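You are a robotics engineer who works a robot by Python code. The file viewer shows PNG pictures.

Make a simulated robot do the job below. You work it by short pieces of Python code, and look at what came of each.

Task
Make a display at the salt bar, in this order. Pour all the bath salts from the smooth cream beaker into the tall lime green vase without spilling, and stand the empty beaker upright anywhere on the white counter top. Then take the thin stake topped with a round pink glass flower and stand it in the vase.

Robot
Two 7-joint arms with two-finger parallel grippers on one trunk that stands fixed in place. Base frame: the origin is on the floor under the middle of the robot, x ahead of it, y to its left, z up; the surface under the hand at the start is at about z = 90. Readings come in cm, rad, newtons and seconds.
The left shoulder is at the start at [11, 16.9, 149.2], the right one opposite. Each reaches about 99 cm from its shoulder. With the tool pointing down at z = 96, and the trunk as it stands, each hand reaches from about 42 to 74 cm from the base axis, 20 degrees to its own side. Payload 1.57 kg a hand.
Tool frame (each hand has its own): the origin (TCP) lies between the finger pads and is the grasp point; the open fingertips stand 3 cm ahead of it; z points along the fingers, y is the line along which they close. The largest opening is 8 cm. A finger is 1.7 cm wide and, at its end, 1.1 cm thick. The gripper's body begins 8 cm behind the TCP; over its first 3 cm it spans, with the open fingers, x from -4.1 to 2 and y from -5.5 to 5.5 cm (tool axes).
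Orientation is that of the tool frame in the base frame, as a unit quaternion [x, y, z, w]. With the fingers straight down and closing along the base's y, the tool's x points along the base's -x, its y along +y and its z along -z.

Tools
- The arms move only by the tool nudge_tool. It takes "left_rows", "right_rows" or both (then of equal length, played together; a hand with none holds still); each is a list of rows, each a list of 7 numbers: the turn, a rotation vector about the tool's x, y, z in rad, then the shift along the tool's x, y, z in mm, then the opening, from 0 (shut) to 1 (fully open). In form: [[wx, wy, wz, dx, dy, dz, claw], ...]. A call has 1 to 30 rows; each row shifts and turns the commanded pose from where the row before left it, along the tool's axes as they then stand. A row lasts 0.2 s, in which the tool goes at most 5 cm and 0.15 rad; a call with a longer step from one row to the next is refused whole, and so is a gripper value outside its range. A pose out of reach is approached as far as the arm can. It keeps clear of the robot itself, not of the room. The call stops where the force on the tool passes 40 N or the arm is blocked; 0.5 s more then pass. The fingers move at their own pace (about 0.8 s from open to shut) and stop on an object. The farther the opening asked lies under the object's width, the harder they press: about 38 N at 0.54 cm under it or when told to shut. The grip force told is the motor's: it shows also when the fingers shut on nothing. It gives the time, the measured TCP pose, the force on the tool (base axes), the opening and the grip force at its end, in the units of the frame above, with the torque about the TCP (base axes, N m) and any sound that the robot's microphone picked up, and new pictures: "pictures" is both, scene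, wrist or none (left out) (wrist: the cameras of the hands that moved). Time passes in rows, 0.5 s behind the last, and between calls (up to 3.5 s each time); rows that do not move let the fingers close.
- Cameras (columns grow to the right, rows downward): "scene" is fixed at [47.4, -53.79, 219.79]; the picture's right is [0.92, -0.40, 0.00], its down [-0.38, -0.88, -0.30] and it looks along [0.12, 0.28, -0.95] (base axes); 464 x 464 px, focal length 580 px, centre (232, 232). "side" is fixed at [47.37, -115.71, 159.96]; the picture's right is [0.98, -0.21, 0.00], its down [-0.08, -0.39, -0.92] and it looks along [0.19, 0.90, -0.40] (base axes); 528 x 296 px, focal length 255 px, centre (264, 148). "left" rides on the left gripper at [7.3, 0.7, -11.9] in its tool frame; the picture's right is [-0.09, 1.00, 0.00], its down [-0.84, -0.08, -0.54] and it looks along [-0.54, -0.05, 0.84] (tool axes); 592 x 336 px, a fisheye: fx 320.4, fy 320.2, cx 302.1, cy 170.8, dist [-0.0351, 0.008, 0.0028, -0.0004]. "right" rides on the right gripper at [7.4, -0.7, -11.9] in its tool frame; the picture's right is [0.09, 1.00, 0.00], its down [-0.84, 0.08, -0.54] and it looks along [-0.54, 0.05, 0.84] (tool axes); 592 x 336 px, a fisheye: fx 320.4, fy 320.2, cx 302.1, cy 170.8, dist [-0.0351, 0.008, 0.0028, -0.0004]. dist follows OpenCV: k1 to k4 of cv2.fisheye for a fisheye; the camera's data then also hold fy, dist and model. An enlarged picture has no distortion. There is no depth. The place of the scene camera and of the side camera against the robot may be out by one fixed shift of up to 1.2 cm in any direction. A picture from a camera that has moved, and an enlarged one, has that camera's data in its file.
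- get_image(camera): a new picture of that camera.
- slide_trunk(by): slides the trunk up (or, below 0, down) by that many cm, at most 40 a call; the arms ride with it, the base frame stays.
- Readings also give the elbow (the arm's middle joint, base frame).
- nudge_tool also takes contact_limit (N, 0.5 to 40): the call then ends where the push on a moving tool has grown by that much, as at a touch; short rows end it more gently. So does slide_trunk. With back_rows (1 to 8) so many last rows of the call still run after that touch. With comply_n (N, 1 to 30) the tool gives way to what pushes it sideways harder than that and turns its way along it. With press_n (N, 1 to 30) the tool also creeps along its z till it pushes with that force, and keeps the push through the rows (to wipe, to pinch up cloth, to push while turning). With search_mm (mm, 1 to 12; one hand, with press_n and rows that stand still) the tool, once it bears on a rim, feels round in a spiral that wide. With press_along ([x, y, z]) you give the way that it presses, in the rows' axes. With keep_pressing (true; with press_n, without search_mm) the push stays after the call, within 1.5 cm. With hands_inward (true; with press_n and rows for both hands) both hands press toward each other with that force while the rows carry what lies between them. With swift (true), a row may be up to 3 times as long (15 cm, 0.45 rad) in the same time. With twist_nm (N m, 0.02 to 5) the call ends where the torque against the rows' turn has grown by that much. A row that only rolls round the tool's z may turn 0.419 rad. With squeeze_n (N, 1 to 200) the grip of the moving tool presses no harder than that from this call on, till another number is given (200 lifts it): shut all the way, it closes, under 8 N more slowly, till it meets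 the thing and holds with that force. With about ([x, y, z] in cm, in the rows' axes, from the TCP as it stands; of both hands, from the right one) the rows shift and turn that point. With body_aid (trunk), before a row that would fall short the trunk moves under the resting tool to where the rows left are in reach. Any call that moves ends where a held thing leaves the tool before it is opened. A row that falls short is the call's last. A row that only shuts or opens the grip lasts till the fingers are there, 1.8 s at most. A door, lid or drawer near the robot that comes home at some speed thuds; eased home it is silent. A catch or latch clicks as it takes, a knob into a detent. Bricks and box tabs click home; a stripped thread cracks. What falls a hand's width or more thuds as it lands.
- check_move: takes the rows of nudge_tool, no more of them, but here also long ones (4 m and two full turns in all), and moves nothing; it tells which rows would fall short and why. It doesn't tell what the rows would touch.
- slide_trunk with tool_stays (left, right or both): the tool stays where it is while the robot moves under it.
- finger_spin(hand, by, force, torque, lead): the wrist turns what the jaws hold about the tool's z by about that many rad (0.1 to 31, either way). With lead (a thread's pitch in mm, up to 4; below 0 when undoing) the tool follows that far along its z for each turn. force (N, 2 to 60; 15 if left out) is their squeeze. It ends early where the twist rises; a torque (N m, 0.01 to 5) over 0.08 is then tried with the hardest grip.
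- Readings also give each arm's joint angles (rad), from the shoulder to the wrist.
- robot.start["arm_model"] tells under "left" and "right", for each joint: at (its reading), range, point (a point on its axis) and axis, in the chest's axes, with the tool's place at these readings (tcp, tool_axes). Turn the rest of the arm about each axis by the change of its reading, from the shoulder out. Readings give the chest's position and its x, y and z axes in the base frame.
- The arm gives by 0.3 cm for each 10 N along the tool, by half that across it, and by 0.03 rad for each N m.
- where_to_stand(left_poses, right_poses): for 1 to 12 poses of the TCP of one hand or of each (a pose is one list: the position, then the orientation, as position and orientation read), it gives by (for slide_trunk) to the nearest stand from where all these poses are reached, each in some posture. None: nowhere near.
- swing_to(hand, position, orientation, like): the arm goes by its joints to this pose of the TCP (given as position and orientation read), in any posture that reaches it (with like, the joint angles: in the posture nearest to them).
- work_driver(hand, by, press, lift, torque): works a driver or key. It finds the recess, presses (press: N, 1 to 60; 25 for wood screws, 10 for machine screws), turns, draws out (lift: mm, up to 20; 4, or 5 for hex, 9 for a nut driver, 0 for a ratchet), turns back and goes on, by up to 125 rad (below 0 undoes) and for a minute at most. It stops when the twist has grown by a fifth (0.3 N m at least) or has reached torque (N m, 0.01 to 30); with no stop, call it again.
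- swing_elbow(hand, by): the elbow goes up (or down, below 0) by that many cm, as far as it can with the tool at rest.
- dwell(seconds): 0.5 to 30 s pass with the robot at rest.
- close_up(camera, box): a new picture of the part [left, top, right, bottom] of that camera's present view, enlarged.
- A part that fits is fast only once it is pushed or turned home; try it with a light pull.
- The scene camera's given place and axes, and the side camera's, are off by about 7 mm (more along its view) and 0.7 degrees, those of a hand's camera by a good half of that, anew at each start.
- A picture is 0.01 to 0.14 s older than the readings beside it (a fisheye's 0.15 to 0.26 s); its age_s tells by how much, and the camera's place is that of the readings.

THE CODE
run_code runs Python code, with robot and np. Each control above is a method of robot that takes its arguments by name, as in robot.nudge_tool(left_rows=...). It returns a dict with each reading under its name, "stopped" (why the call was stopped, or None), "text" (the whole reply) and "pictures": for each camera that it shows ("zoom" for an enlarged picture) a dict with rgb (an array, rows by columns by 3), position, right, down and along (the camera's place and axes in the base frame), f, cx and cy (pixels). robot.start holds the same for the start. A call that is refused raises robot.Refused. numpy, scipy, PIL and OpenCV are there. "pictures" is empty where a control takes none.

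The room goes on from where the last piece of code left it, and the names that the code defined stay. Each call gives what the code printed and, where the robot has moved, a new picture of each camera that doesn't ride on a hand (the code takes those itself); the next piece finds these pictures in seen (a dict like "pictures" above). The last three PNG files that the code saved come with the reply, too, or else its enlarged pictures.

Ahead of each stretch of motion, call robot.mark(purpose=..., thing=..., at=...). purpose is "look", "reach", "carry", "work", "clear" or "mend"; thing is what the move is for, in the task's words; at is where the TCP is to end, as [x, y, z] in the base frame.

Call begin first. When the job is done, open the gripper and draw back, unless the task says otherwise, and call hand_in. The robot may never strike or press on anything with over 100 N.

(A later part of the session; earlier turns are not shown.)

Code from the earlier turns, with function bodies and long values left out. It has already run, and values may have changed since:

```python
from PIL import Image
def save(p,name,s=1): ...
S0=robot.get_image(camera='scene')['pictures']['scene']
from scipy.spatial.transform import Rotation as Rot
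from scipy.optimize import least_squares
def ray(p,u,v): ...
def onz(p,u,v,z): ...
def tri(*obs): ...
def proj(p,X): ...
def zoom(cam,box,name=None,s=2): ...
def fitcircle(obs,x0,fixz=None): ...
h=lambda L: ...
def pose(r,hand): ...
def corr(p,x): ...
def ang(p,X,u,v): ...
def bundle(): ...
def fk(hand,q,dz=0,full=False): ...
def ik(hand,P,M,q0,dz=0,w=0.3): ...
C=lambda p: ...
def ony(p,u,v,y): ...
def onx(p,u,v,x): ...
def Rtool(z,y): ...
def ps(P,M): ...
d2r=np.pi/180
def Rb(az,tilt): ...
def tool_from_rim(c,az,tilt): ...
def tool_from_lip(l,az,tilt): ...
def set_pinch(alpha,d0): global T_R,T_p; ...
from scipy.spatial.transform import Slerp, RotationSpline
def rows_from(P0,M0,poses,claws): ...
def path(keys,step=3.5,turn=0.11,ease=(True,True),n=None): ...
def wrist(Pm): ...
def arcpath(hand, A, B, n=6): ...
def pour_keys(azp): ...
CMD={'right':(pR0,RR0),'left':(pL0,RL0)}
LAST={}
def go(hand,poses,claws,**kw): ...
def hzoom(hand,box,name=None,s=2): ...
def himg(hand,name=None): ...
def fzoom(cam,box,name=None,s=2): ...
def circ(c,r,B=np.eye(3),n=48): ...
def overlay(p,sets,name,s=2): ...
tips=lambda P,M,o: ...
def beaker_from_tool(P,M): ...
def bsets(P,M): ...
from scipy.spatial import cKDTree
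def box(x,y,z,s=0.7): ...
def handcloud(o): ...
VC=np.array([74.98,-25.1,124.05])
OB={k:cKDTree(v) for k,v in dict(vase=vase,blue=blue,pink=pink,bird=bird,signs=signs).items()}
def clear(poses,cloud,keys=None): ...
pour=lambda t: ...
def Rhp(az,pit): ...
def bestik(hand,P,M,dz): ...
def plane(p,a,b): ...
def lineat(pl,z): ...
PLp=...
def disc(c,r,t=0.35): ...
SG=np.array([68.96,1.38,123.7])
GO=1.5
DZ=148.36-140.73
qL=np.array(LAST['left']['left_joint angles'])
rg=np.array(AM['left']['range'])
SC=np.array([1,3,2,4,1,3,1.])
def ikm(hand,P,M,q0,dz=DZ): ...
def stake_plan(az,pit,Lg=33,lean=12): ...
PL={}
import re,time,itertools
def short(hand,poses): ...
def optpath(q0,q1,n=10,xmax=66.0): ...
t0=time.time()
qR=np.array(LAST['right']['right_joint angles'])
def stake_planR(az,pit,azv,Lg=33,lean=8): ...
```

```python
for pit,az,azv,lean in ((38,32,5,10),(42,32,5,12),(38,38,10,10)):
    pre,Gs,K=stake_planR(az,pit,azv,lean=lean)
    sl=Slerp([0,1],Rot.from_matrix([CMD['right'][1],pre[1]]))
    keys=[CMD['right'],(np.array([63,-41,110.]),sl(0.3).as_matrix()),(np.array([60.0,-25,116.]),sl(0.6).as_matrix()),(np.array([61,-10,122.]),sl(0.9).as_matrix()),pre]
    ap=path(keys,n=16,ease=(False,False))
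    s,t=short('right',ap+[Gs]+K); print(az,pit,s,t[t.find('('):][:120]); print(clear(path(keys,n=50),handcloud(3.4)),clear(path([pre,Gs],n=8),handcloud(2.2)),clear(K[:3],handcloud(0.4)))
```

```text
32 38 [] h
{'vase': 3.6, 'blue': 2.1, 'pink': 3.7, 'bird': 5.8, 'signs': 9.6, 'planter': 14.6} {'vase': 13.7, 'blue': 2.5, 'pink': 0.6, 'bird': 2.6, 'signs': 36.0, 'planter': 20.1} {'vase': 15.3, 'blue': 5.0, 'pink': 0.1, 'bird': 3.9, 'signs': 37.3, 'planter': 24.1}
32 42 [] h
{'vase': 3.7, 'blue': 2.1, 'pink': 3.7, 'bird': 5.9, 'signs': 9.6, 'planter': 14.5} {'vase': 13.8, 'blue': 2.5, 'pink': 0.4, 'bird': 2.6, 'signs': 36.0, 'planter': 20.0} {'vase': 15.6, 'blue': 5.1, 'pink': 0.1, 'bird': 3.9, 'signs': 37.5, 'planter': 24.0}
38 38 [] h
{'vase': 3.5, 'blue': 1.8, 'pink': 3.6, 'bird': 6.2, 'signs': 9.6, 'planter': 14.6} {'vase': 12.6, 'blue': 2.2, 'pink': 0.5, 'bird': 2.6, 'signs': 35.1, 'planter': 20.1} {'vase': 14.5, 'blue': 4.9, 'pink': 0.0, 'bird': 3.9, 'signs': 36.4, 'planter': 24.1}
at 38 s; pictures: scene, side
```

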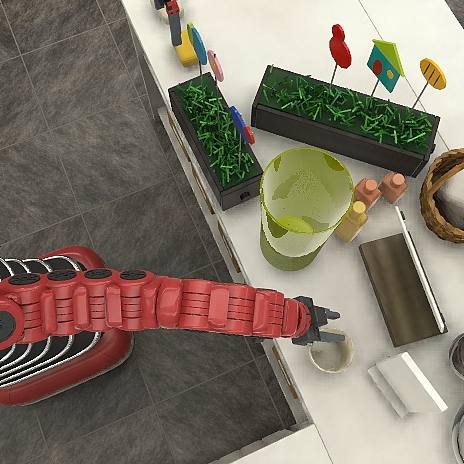

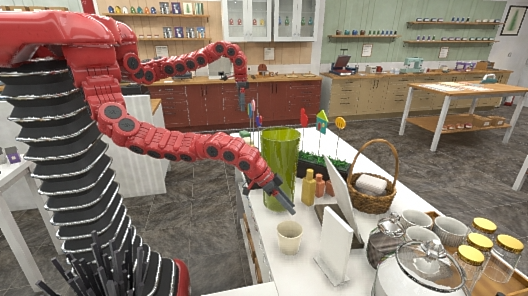

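```python
SAZ,SPIT=30,40
SG=np.array([68.96,1.38,123.6])
pre,Gs,K=stake_planR(SAZ,SPIT,5,lean=11)
sl=Slerp([0,1],Rot.from_matrix([CMD['right'][1],pre[1]]))
keys=[CMD['right'],(np.array([63,-41,110.]),sl(0.3).as_matrix()),(np.array([60.0,-25,116.]),sl(0.62).as_matrix()),(np.array([60.8,-10,122.]),sl(0.92).as_matrix()),pre]
ap=path(keys,step=3.2)
s,t=short('right',ap+[Gs]+K[2:9]); print(len(ap),s,t); c=clear(ap,handcloud(2.4)); print(c)
if not s and min(c.values())>2.3:
    robot.mark(purpose='reach',thing='thin stake topped with a round pink glass flower',at=list(map(float,Gs[0])))
    r=go('right',ap,0.29)
    pR5,RR5=pose(r,'right')
    R5=himg('right'); zh2=fzoom('side',[190,85,300,150]); zh1=fzoom('scene',[140,20,270,150])
    sets=[([lineat(PLp,z)[0] for z in np.arange(110,134,1.)],'red'),([SG],'yellow'),(tips(pR5,RR5,r['right_opening']),'cyan')]
    overlay(R5,sets,'a.png');overlay(zh1,sets,'b.png');overlay(zh2,sets,'c.png')
```

```text
19 [] every row is in reach
{'vase': 3.8, 'blue': 2.7, 'pink': 3.8, 'bird': 5.9, 'signs': 10.5, 'planter': 14.7}
stopped None rows 19 err [-0.055 -0.035  0.036] [-0.003  0.    -0.001]
time: 45.3
right_position: [63.58, -1.73, 124.6]
right_orientation: [-0.235, 0.876, 0.108, 0.408]
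right_contact_force: [-0.5, 0.0, -0.7]
right_moment: [-0.02, 0.01, 0.0]
right_opening: 2.29
right_grip_force: 0.0
right_joint angles: [-0.154, 0.183, 0.389, 0.581, 1.012, -0.564, 0.318]
right_elbow: [37.75, -23.61, 128.18]
right joints allow a turn about the tool's z of: [3.142, -3.316]
trunk travel left (down, up): [-88.6, 0.4]
chest position: [0.5, 0.04, 148.59]
at 45 s; pictures: scene, side, a.png, b.png, c.png
```

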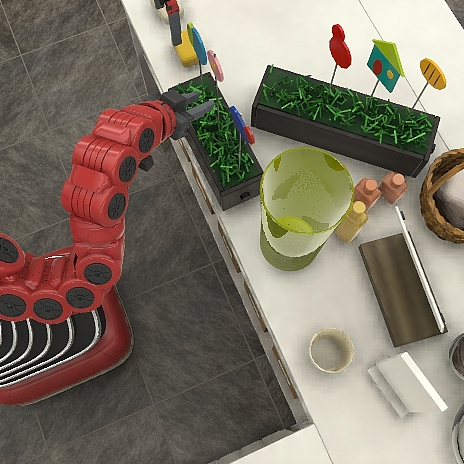

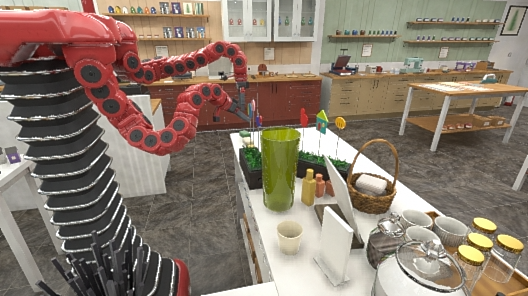

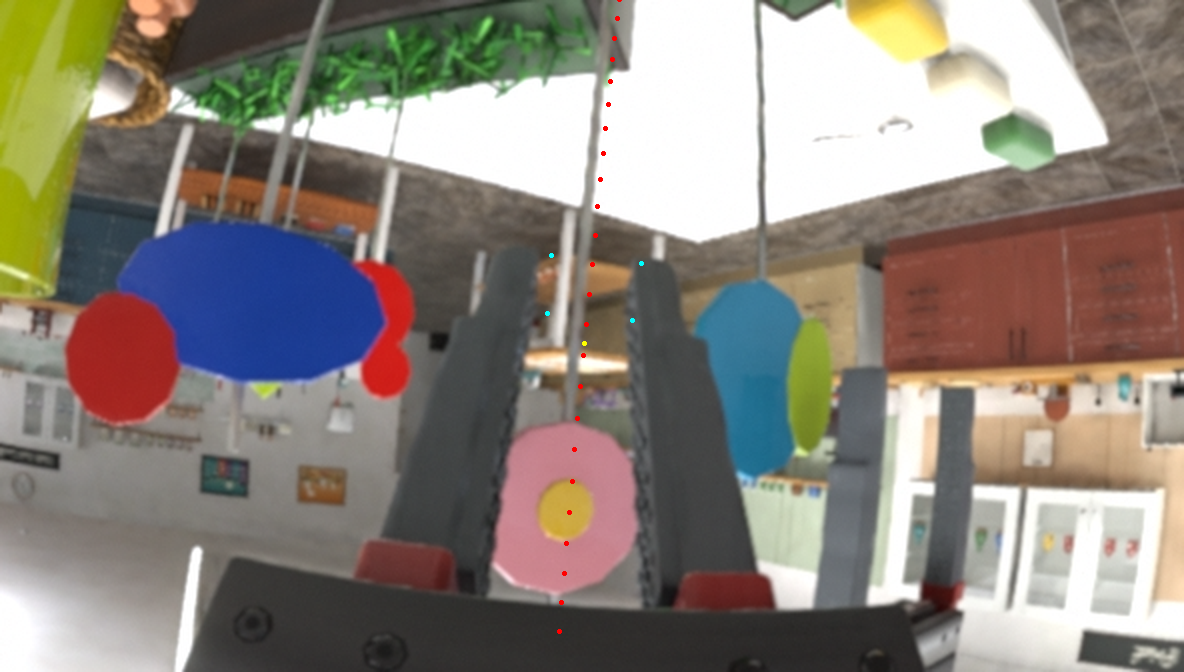

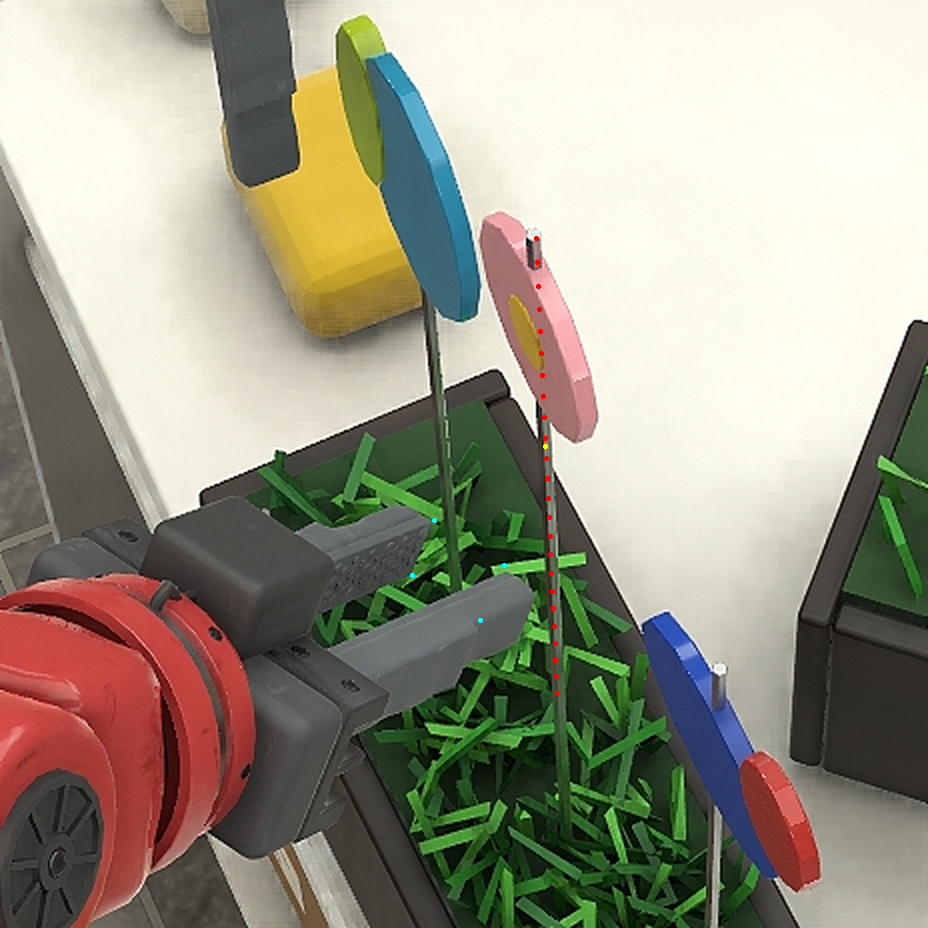

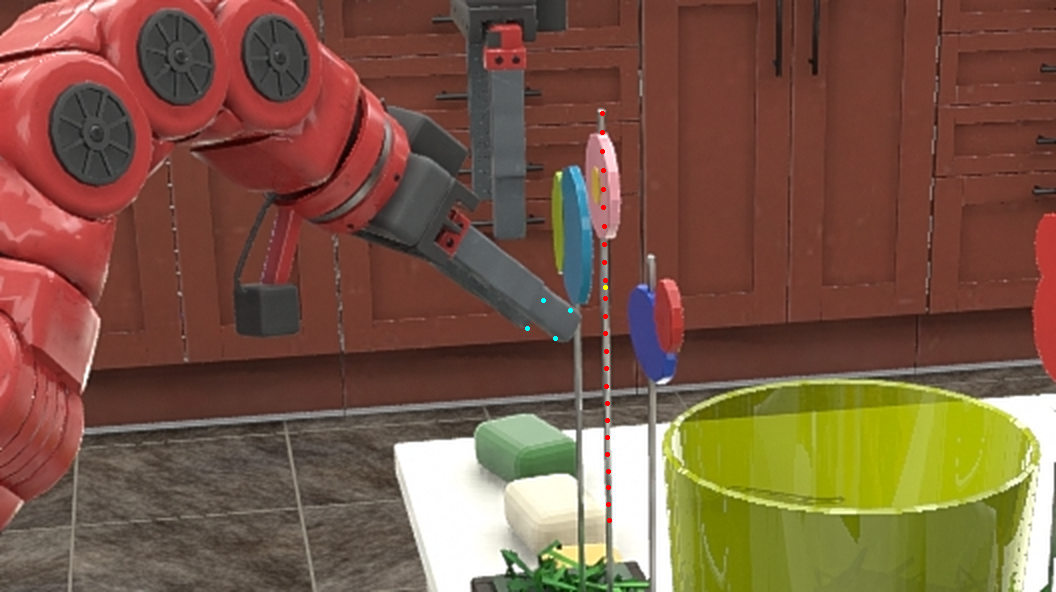

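```python
poses=path([CMD['right'],Gs],step=1.7)
r=go('right',poses+[Gs]*4,[0.29]*len(poses)+[0.29,0.16,0.05,0.0])
pR6,RR6=pose(r,'right')
zh3=hzoom('right',[170,40,410,280],'a.png'); zh2=fzoom('side',[205,90,295,142],'c.png'); zh1=fzoom('scene',[170,35,260,125],'b.png')
```

```text
stopped None rows 9 err [ 0.085  0.125 -0.084] [-0.004  0.006  0.002]
time: 48.3
right_position: [68.05, 0.93, 124.48]
right_orientation: [-0.236, 0.877, 0.109, 0.405]
right_contact_force: [-1.0, 0.2, -0.3]
right_mean force: [-0.1, 0.07, -0.2]
right_moment: [0.01, 0.18, -0.01]
right_opening: 0.17
right_grip_force: 37.5
right_joint angles: [-0.346, 0.209, 0.415, 0.508, 0.932, -0.538, 0.227]
right_elbow: [40.22, -19.68, 128.91]
right joints allow a turn about the tool's z of: [3.665, -3.142]
trunk travel left (down, up): [-88.6, 0.4]
chest position: [0.52, 0.07, 148.59]
at 48 s; pictures: scene, side, a.png, c.png, b.png
```

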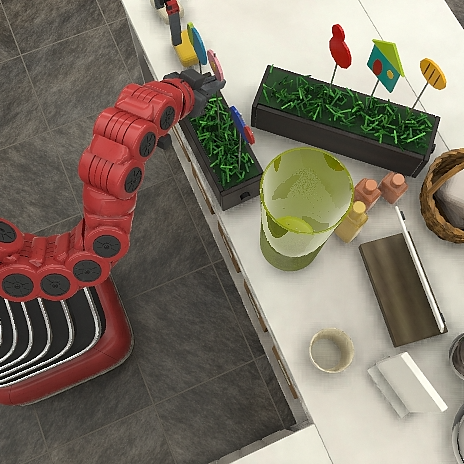

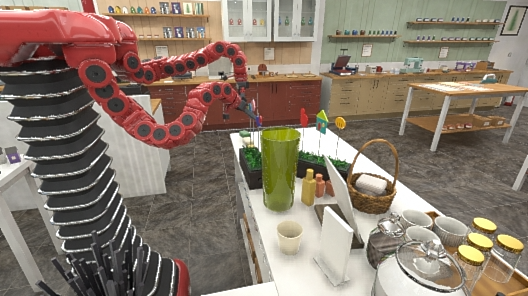

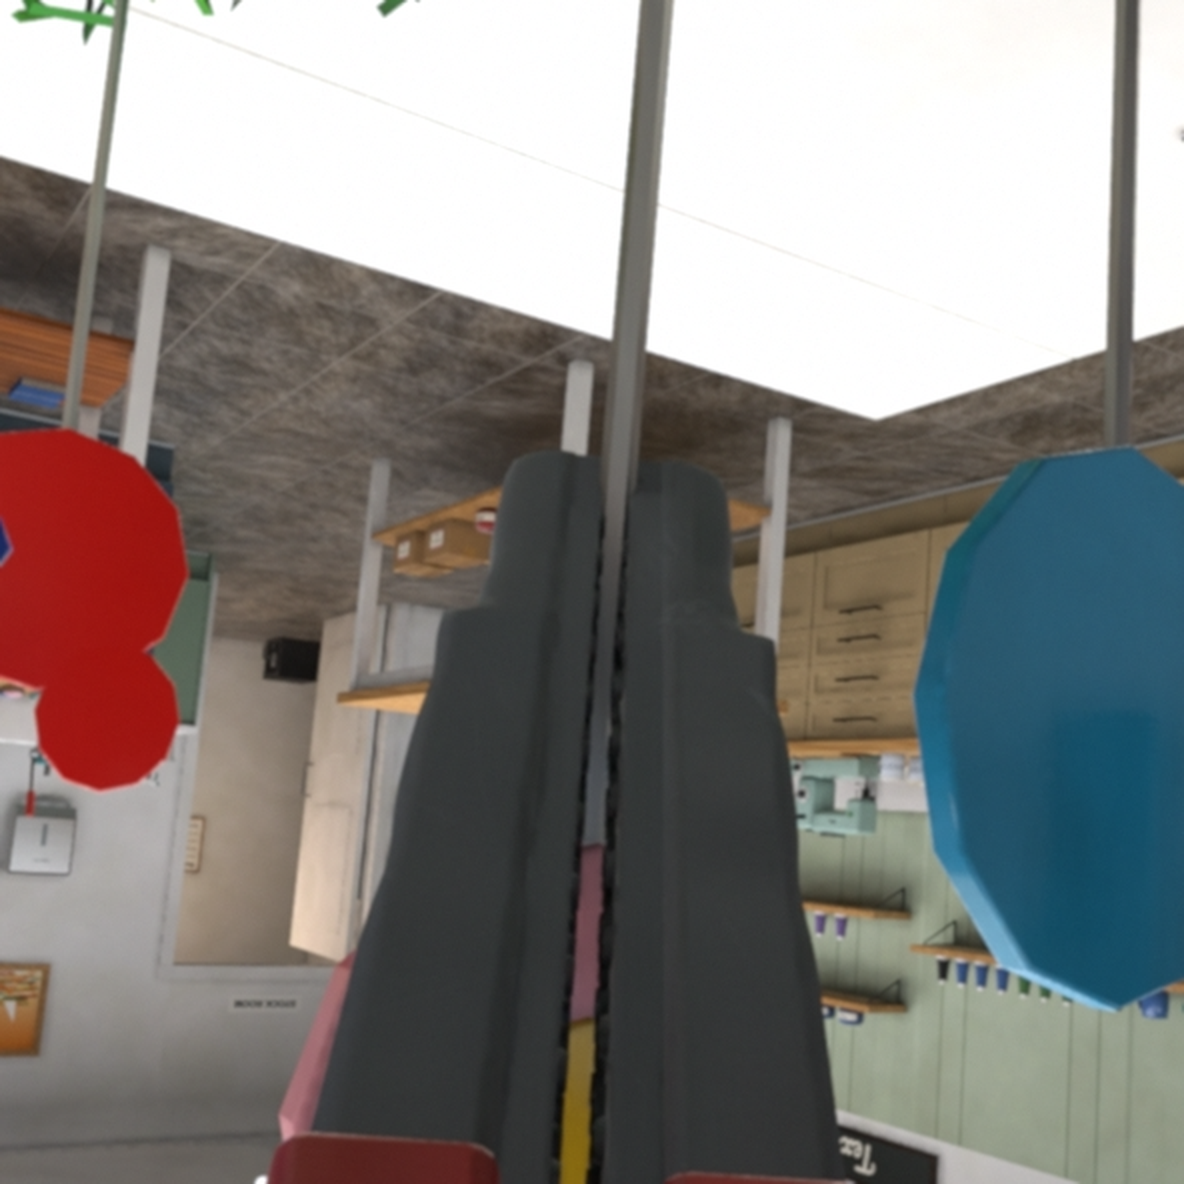

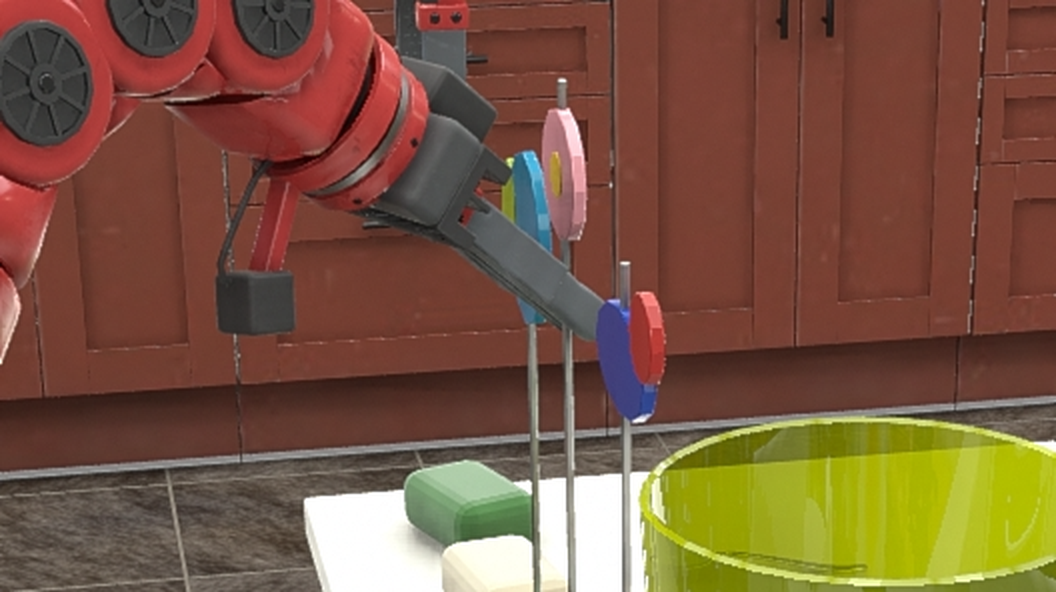

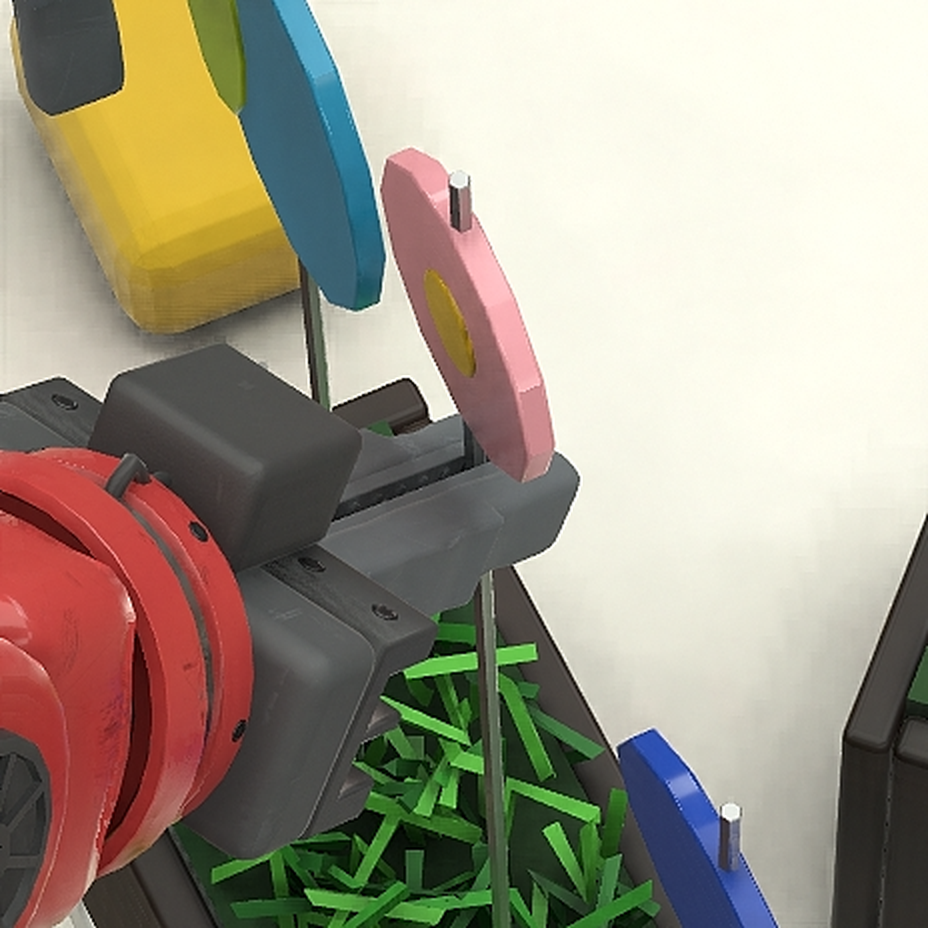

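```python
axw=lineat(PLp,122)[0]-lineat(PLp,102)[0]; axw/=np.linalg.norm(axw)
S_g=RR6.T@(SG-pR6); S_ax=RR6.T@axw; S_n=RR6.T@[np.cos(2*d2r),np.sin(2*d2r),0]; print(S_g,S_ax)
poses=path([CMD['right'],(Gs[0]+axw*13,Gs[1])],step=1.3)
print(short('right',poses))
robot.mark(purpose='carry',thing='thin stake topped with a round pink glass flower',at=[76.,-23.,125.])
r=go('right',poses,0.0,contact_limit=8)
pR7,RR7=pose(r,'right')
zi2=fzoom('side',[210,130,298,180],'a.png'); zi1=fzoom('scene',[178,85,258,165],'b.png'); zi3=fzoom('side',[160,65,340,180],'c.png')
```

```text
[ 0.013 -0.067  1.342] [-0.753 -0.007 -0.658]
([], 'every row is in reach')
stopped None rows 12 err [0.152 0.048 0.057] [-0.002 -0.     0.002]
time: 54.0
right_position: [68.03, 0.69, 137.62]
right_orientation: [-0.236, 0.875, 0.109, 0.408]
right_contact_force: [-0.4, -0.2, -0.8]
right_moment: [0.01, 0.0, 0.0]
right_opening: 0.26
right_grip_force: 37.9
right_joint angles: [-0.424, 0.332, 0.511, 0.482, 1.162, -0.616, 0.272]
right_elbow: [42.93, -19.4, 139.66]
right joints allow a turn about the tool's z of: [2.618, -3.142]
trunk travel left (down, up): [-88.6, 0.4]
chest position: [0.54, 0.06, 148.57]
at 54 s; pictures: scene, side, a.png, b.png, c.png
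```

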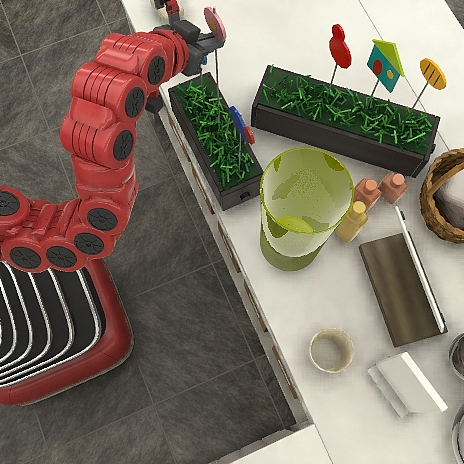

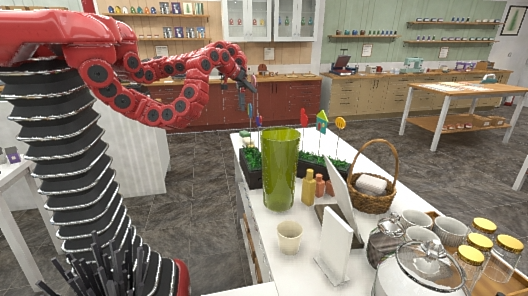

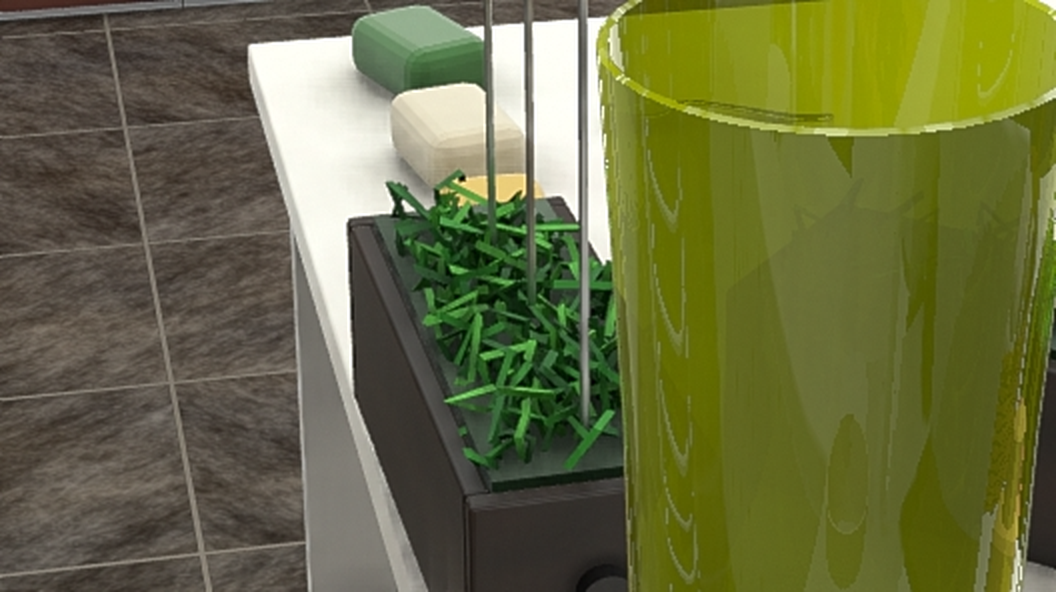

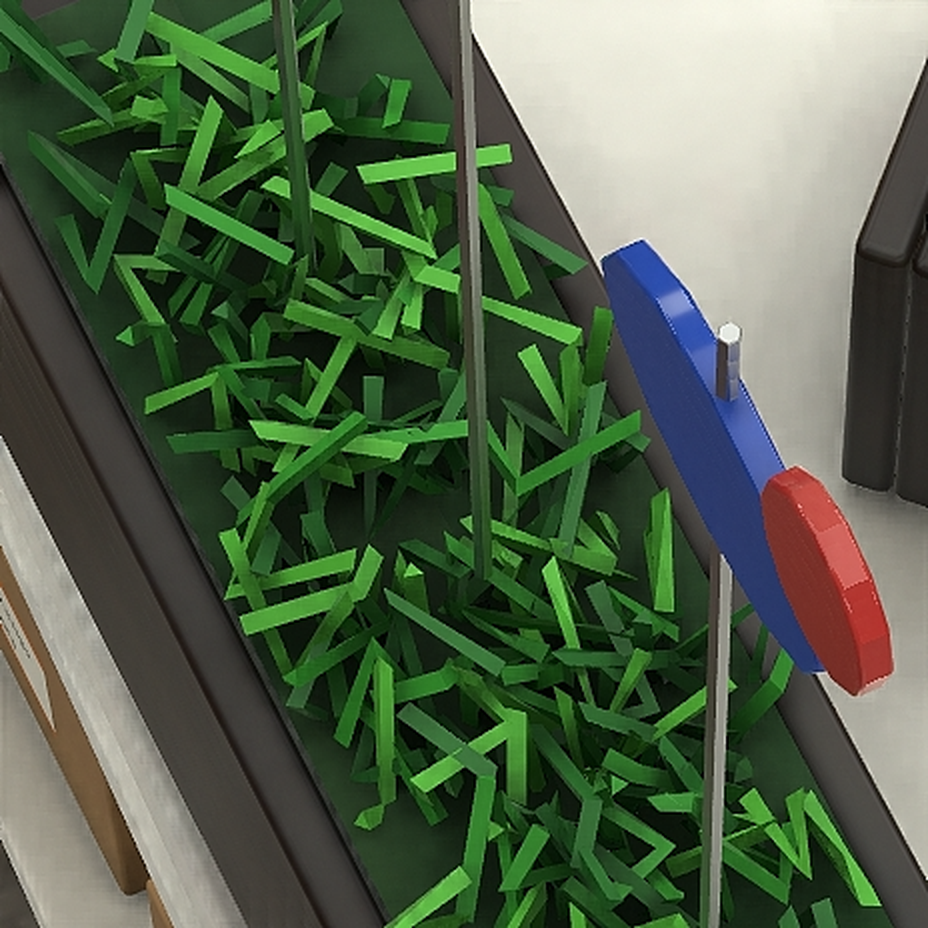

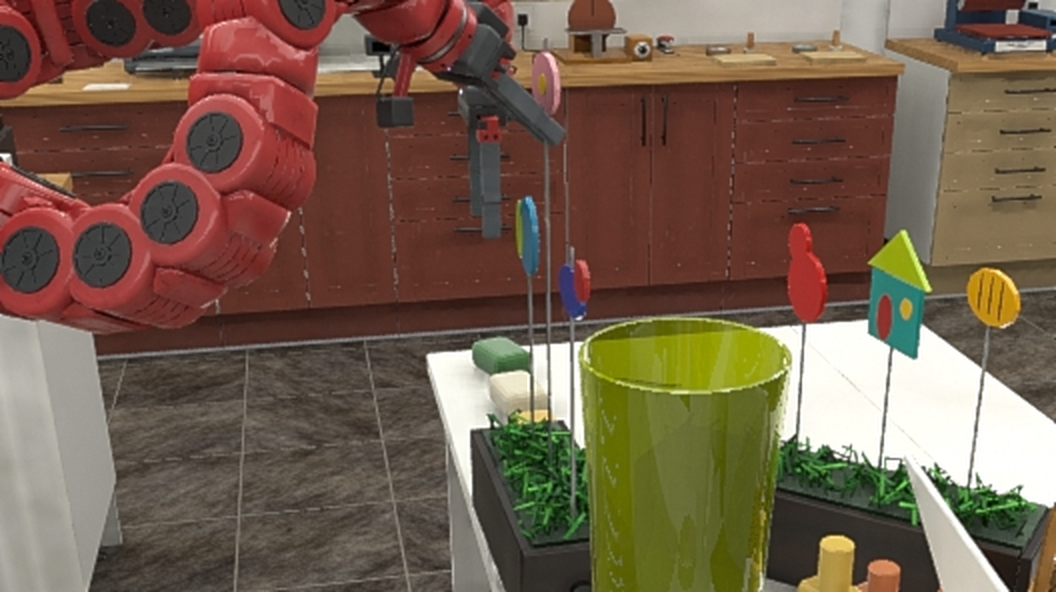

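```python
g7=pR7+RR7@S_g; a7=RR7@S_ax
pts=[g7-a7*l for l in np.arange(28,38,1.)]
print(np.array(pts)[:,2]); print(proj(C(zi1),pts)*2); print(proj(C(zi2),pts)*2)
def crop(p,b,s=6,g=0.6):
    im=(255*(p['rgb'][b[1]:b[3],b[0]:b[2]]/255.)**g).astype(np.uint8); return Image.fromarray(im).resize(((b[2]-b[0])*s,(b[3]-b[1])*s),Image.BICUBIC)
crop(zi1,[180,200,300,340]).save('a.png'); crop(zi2,[210,70,330,190],7).save('b.png')
print('red',tri((C(S0),680/2,105/2),(C(zi3),808/2,288/2)),'house',tri((C(S0),770/2,135/2),(C(zi3),897/2,310/2)),'yellow',tri((C(S0),866/2,148/2),(C(zi3),995/2,298/2)))
print([onz(C(S0),u/2,v/2,100) for u,v in [(503,213),(535,132),(880,233),(858,315)]])
```

```text
[108.753 107.753 106.753 105.753 104.753 103.754 102.754 101.754 100.754
  99.754]
[[479.935 400.034]
 [481.323 425.452]
 [482.689 450.481]
 [484.035 475.13 ]
 [485.36  499.409]
 [486.666 523.324]
 [487.952 546.884]
 [489.219 570.097]
 [490.468 592.971]
 [491.698 615.512]]
[[533.452 170.401]
 [533.932 191.428]
 [534.41  212.321]
 [534.884 233.08 ]
 [535.356 253.707]
 [535.824 274.204]
 [536.289 294.571]
 [536.752 314.811]
 [537.212 334.923]
 [537.668 354.909]]
red (array([ 94.963,  -0.143, 120.104]), [0.03569358491851201, 0.035693584918491617]) house (array([101.763,  -6.434, 119.459]), [0.07805890347116365, 0.07805890347115906]) yellow (array([108.148, -12.754, 122.235]), [0.0417128257550161, 0.04171282575500266])
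[array([ 79.192,   6.099, 100.   ]), array([ 87.106,  14.437, 100.   ]), array([117.891, -13.641, 100.   ]), array([110.458, -21.654, 100.   ])]
at 54 s; pictures: a.png, b.png
```

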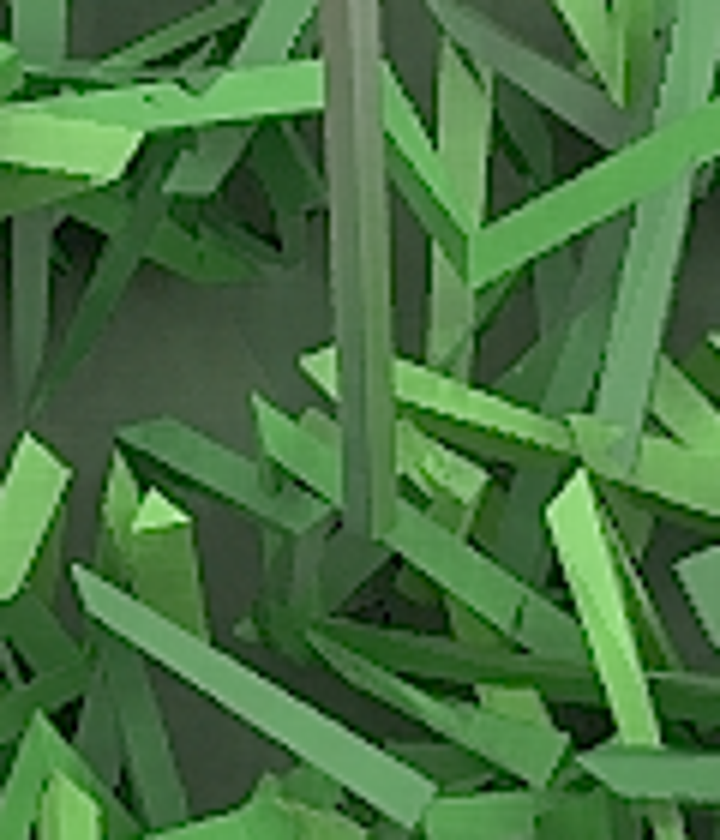

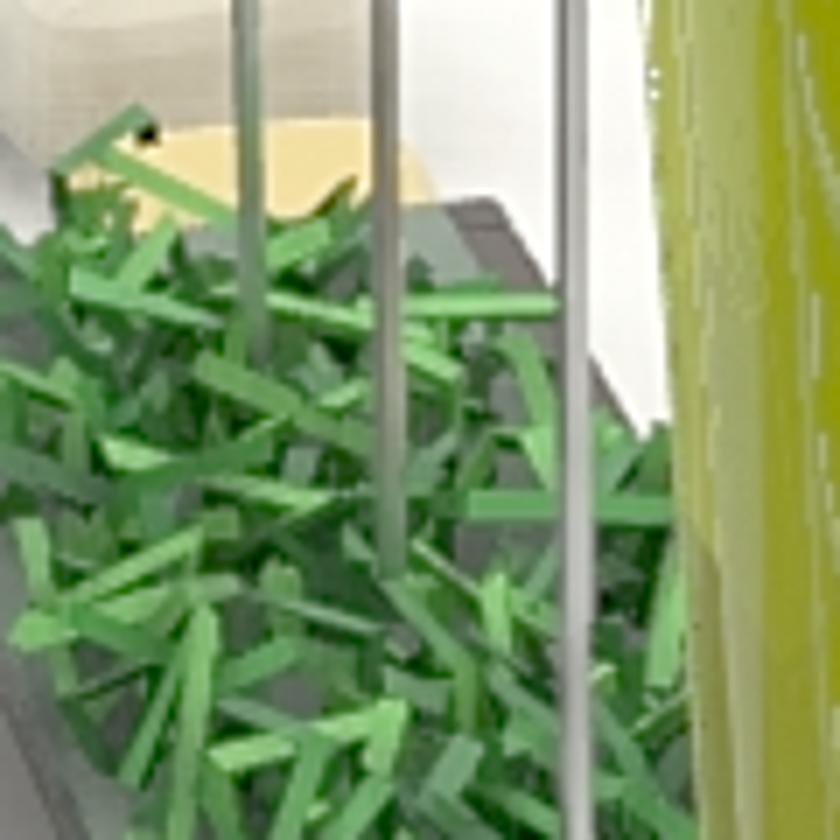

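```python
zj2=fzoom('side',[205,62,293,112]); zj1=fzoom('scene',[170,0,250,80]); zj3=hzoom('right',[170,40,410,280])
pts=[g7+a7*l for l in (0,2.5,9.57)]
sets=[(pts,'red'),(tips(pR7,RR7,0.3),'cyan')]
overlay(zj2,sets,'a.png');overlay(zj1,sets,'b.png');overlay(zj3,sets,'c.png')
```

```text
at 54 s; pictures: a.png, b.png, c.png
```

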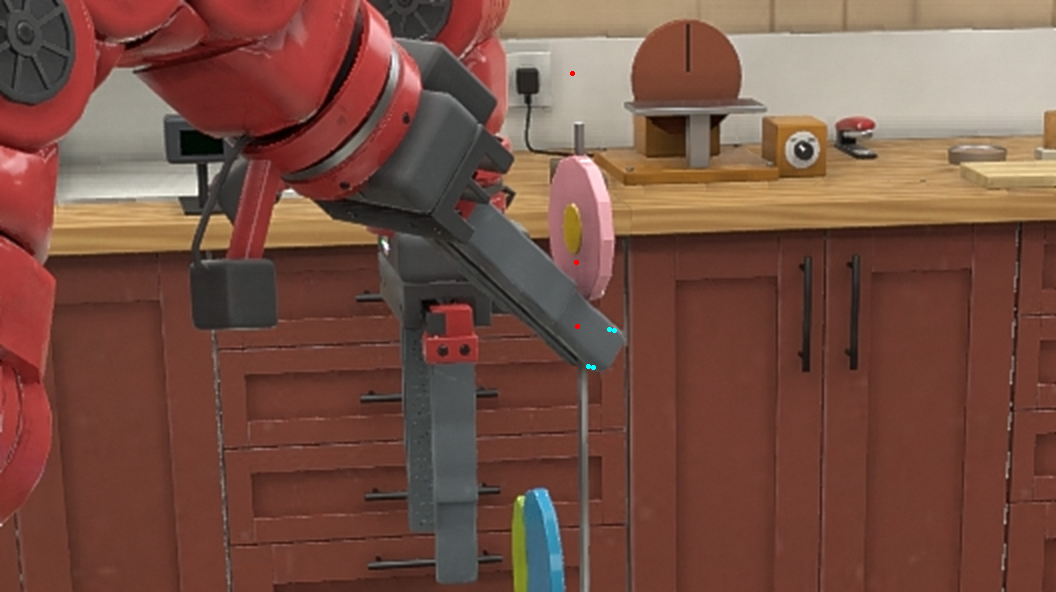

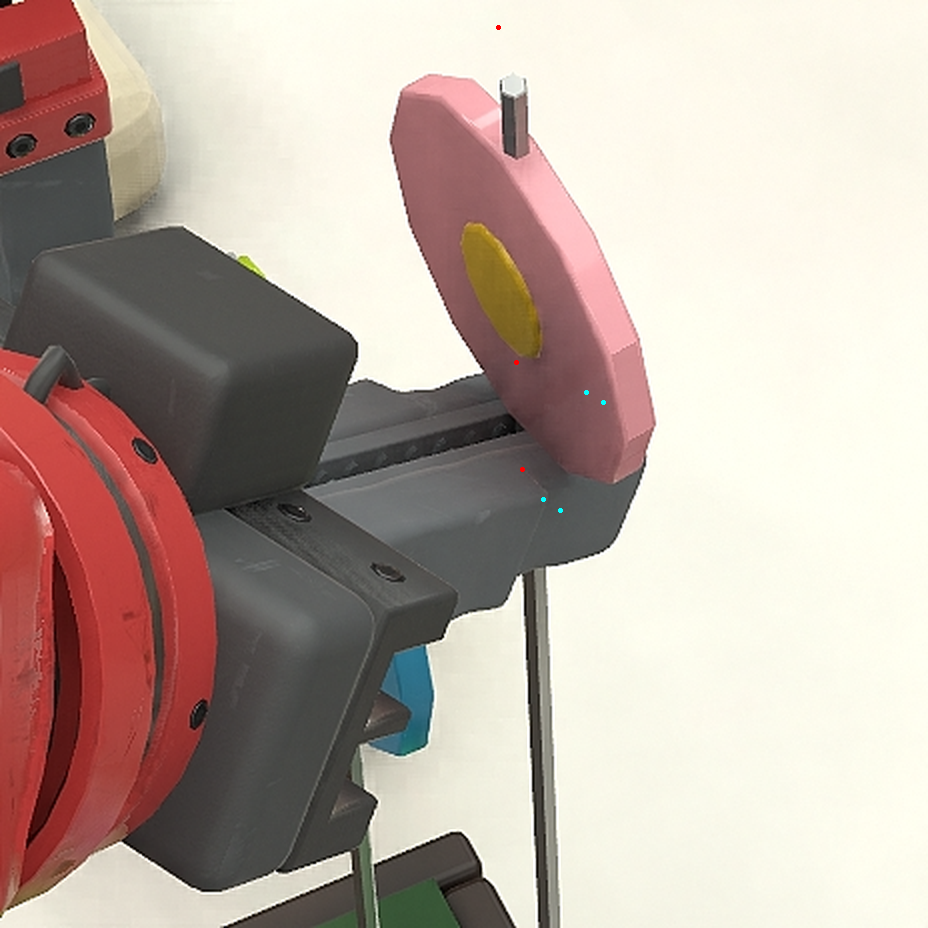

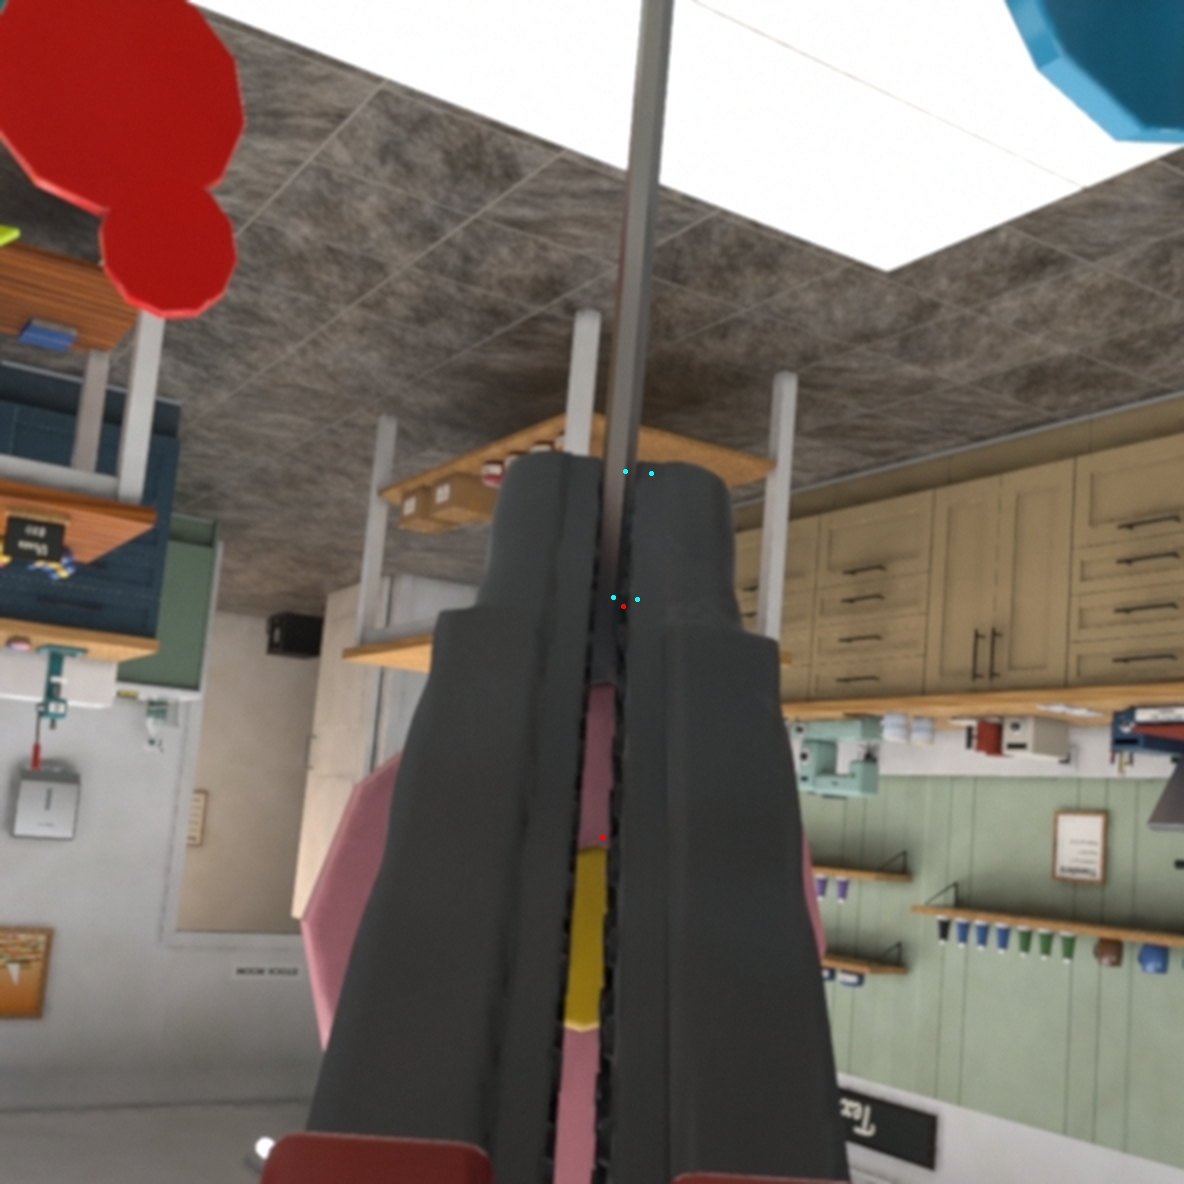

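```python
top0=tri((C(zh1),460/2,178/2),(C(zh2),562/2,79/2)); top1=tri((C(zj1),513/2,84/2),(C(zj2),579/2,122/2))
print(top0,top1); print(RR6.T@(top0[0]-pR6),RR7.T@(top1[0]-pR7), (top1[0]-pR7)-(top0[0]-pR6))
gp=lambda p,a,pit:(np.array(p,float)-Rhp(a,pit)@S_g,Rhp(a,pit))
for pit,x in ((30,74),(27,73),(24,71),(24,75),(20,70),(20,74)):
  for az in (5,20):
    keys=[CMD['right'],gp([71,1,143],29,36),gp([75,-1,154],26,pit+3),gp([76,-8,160],22,pit),gp([x,-25,160],az,pit)]
    poses=path(keys,n=12,ease=(False,False))+[gp([x,-25,z],az,pit) for z in (161,162,163,164,165,166)]
    s,t=short('right',poses); print(pit,x,az,s,t[t.find('('):][:90])
```

```text
(array([ 68.84 ,   1.348, 133.25 ]), [0.008852972679910765, 0.00885297267993338]) (array([ 69.165,   1.505, 144.472]), [0.010820878775000852, 0.010820878774977859])
[-7.256 -0.034 -5.007] [-6.142  0.123 -3.343] [ 0.345  0.397 -1.918]
30 74 5 [] h
30 74 20 [] h
27 73 5 [] h
27 73 20 [] h
24 71 5 [] h
24 71 20 [] h
24 75 5 [] h
24 75 20 [] h
20 70 5 [] h
20 70 20 [] h
20 74 5 [] h
20 74 20 [] h
at 54 s; pictures: scene, side
```

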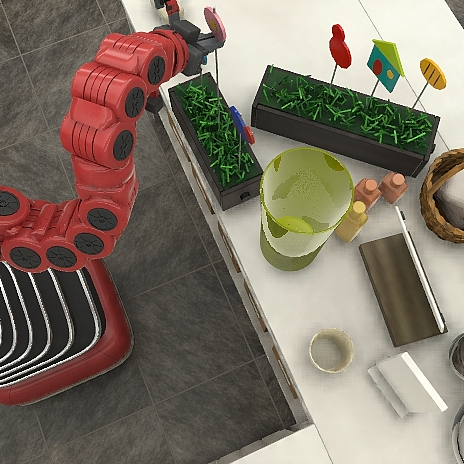

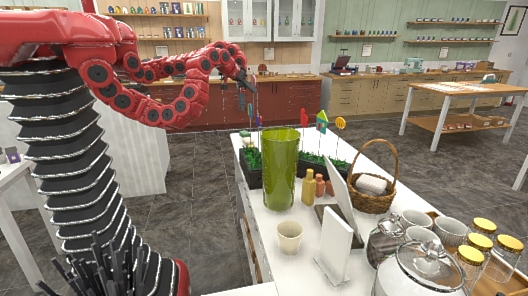

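```python
OB['red']=cKDTree(np.concatenate([box((91,99),(-4,4),(115,128)),box((79,100),(-10,14),(98,102))]))
keys=[CMD['right'],gp([69.8,1.3,141],29.5,38),gp([73,0,153],25,32),gp([74.5,-7,162],19,31),gp([73.5,-17,163.3],12,31),gp([72.3,-25.3,162.8],6,32)]
poses=path(keys,step=2.6,turn=0.06)
stk=np.array([S_g-S_ax*l for l in np.linspace(0,35.6,72)])
fine=path(keys,n=80)
c=clear(fine,np.concatenate([stk,handcloud(0.3)]),['vase','blue','bird','red'])
cp=clear([(P+M@S_g,np.eye(3)) for P,M in fine],np.array([[0,0,-l] for l in np.linspace(0,35.6,72)]),['vase','blue','bird','red'])
s,t=short('right',poses); print(len(poses),t,c,cp)
if not s and min(c.values())>2.5 and min(cp.values())>2.5:
    r=go('right',poses,0.0)
    pR8,RR8=pose(r,'right'); g8=pR8+RR8@S_g; a8=RR8@S_ax
    zk2=fzoom('side',[170,15,400,150]); zk1=fzoom('scene',[250,70,410,240]); zk3=hzoom('right',[170,40,410,280])
    sets=[([g8-a8*l for l in (-7.65,0,30,32,34,36)],'red')]
    overlay(zk2,sets,'a.png');overlay(zk1,sets,'b.png');overlay(zk3,sets,'c.png')
```

```text
20 right hand would fall short: row 17 (row 17: joint 2, 6 at its end (1 is at the shoulder); short by 1.7 cm and 0.017 rad; another posture of the arm reaches the last pose; with body_aid the robot looks for a place from which the rows are in reach) {'vase': 4.2, 'blue': 6.1, 'bird': 5.0, 'red': 8.4} {'vase': 3.7, 'blue': 4.0, 'bird': 5.4, 'red': 9.7}
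at 54 s; pictures: scene, side
```

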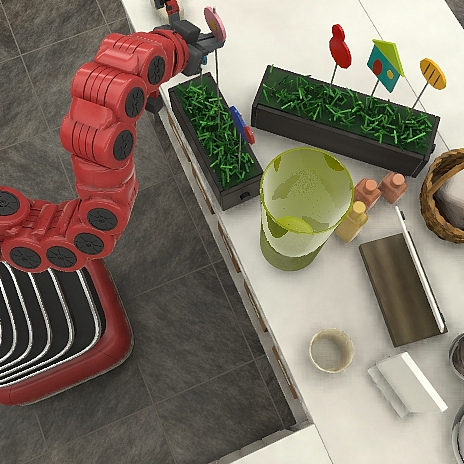

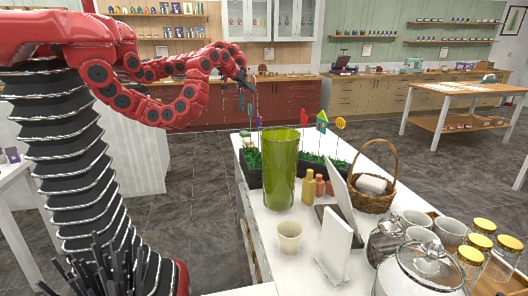

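```python
def carry(pit,z,az,xe): return [CMD['right'],gp([69.8,1.3,141],29.5,37.5),gp([73,0,153],27,pit+2),gp([74.5,-7,z-0.7],(27+az)/2+2,pit),gp([73.5,-17,z+0.3],az+3,pit),gp([xe,-25.5,z],az,pit)]
for pit,z,az,xe in ((31,162,6,72.3),(29,162,6,72),(27,162,6,71),(27,164,6,71),(25,162,6,70.5),(25,164,6,70.5),(29,162,20,72),(27,162,20,71),(27,164,20,71),(29,162,30,72),(29,164,30,72)):
    s,t=short('right',path(carry(pit,z,az,xe),step=2.6,turn=0.06)); print(pit,z,az,xe,s,t[t.find('('):][:90])
```

```text
31 162 6 72.3 [] h
29 162 6 72 [] h
27 162 6 71 [] h
27 164 6 71 [] h
25 162 6 70.5 [] h
25 164 6 70.5 [] h
29 162 20 72 [18] (row 18: joint 2, 6 at its end (1 is at the shoulder); short by 2.7 cm and 0.017 rad; anot
27 162 20 71 [] h
27 164 20 71 [19, 21] (row 19: joint 2, 6 at its end (1 is at the shoulder); short by 2.7 cm and 0.017 rad; anot
29 162 30 72 [] h
29 164 30 72 [] h
at 54 s; pictures: scene, side
```

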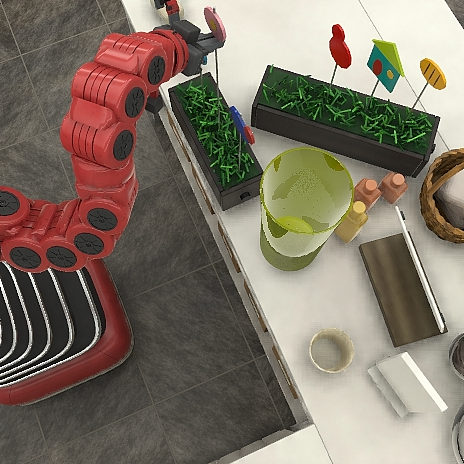

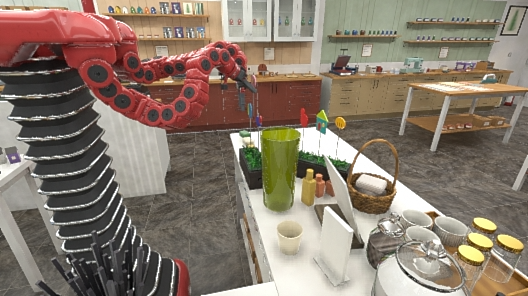

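```python
keys=carry(27,162,6,71); keys[2]=gp([72.5,0,153],26,31); poses=path(keys,step=2.6,turn=0.06); fine=path(keys,n=80)
c=clear(fine,np.concatenate([stk,handcloud(0.3)]),['vase','blue','bird','red'])
cp=clear([(P+M@S_g,np.eye(3)) for P,M in fine],np.array([[0,0,-l] for l in np.linspace(0,35.6,72)]),['vase','blue','bird','red'])
s,t=short('right',poses); print(len(poses),t,c,cp)
if not s and min(c.values())>2.2 and min(cp.values())>2.2:
    r=go('right',poses,0.0)
    pR8,RR8=pose(r,'right'); g8=pR8+RR8@S_g; a8=RR8@S_ax
    zk2=fzoom('side',[170,15,400,150]); zk1=fzoom('scene',[240,50,420,230]); zk3=hzoom('right',[170,40,410,280])
    sets=[([g8-a8*l for l in (-7.65,0,30,32,34,36)],'red')]
    overlay(zk2,sets,'a.png');overlay(zk1,sets,'b.png');overlay(zk3,sets,'c.png')
```

```text
20 every row is in reach {'vase': 3.7, 'blue': 6.1, 'bird': 5.0, 'red': 8.1} {'vase': 2.7, 'blue': 4.0, 'bird': 5.4, 'red': 9.7}
stopped None rows 20 err [0.15  0.077 0.129] [-0.006  0.002 -0.   ]
time: 59.2
right_position: [69.96, -25.48, 162.75]
right_orientation: [-0.046, 0.852, 0.025, 0.521]
right_contact_force: [-0.2, 0.4, 0.3]
right_moment: [-0.01, -0.01, 0.03]
right_opening: 0.26
right_grip_force: 38.2
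right_joint angles: [-0.559, 0.616, 0.588, 0.332, 0.536, -0.693, -0.33]
right_elbow: [41.51, -22.07, 156.55]
right joints allow a turn about the tool's z of: [3.491, -2.618]
trunk travel left (down, up): [-88.6, 0.4]
chest position: [0.44, 0.04, 148.51]
at 59 s; pictures: scene, side, a.png, b.png, c.png
```

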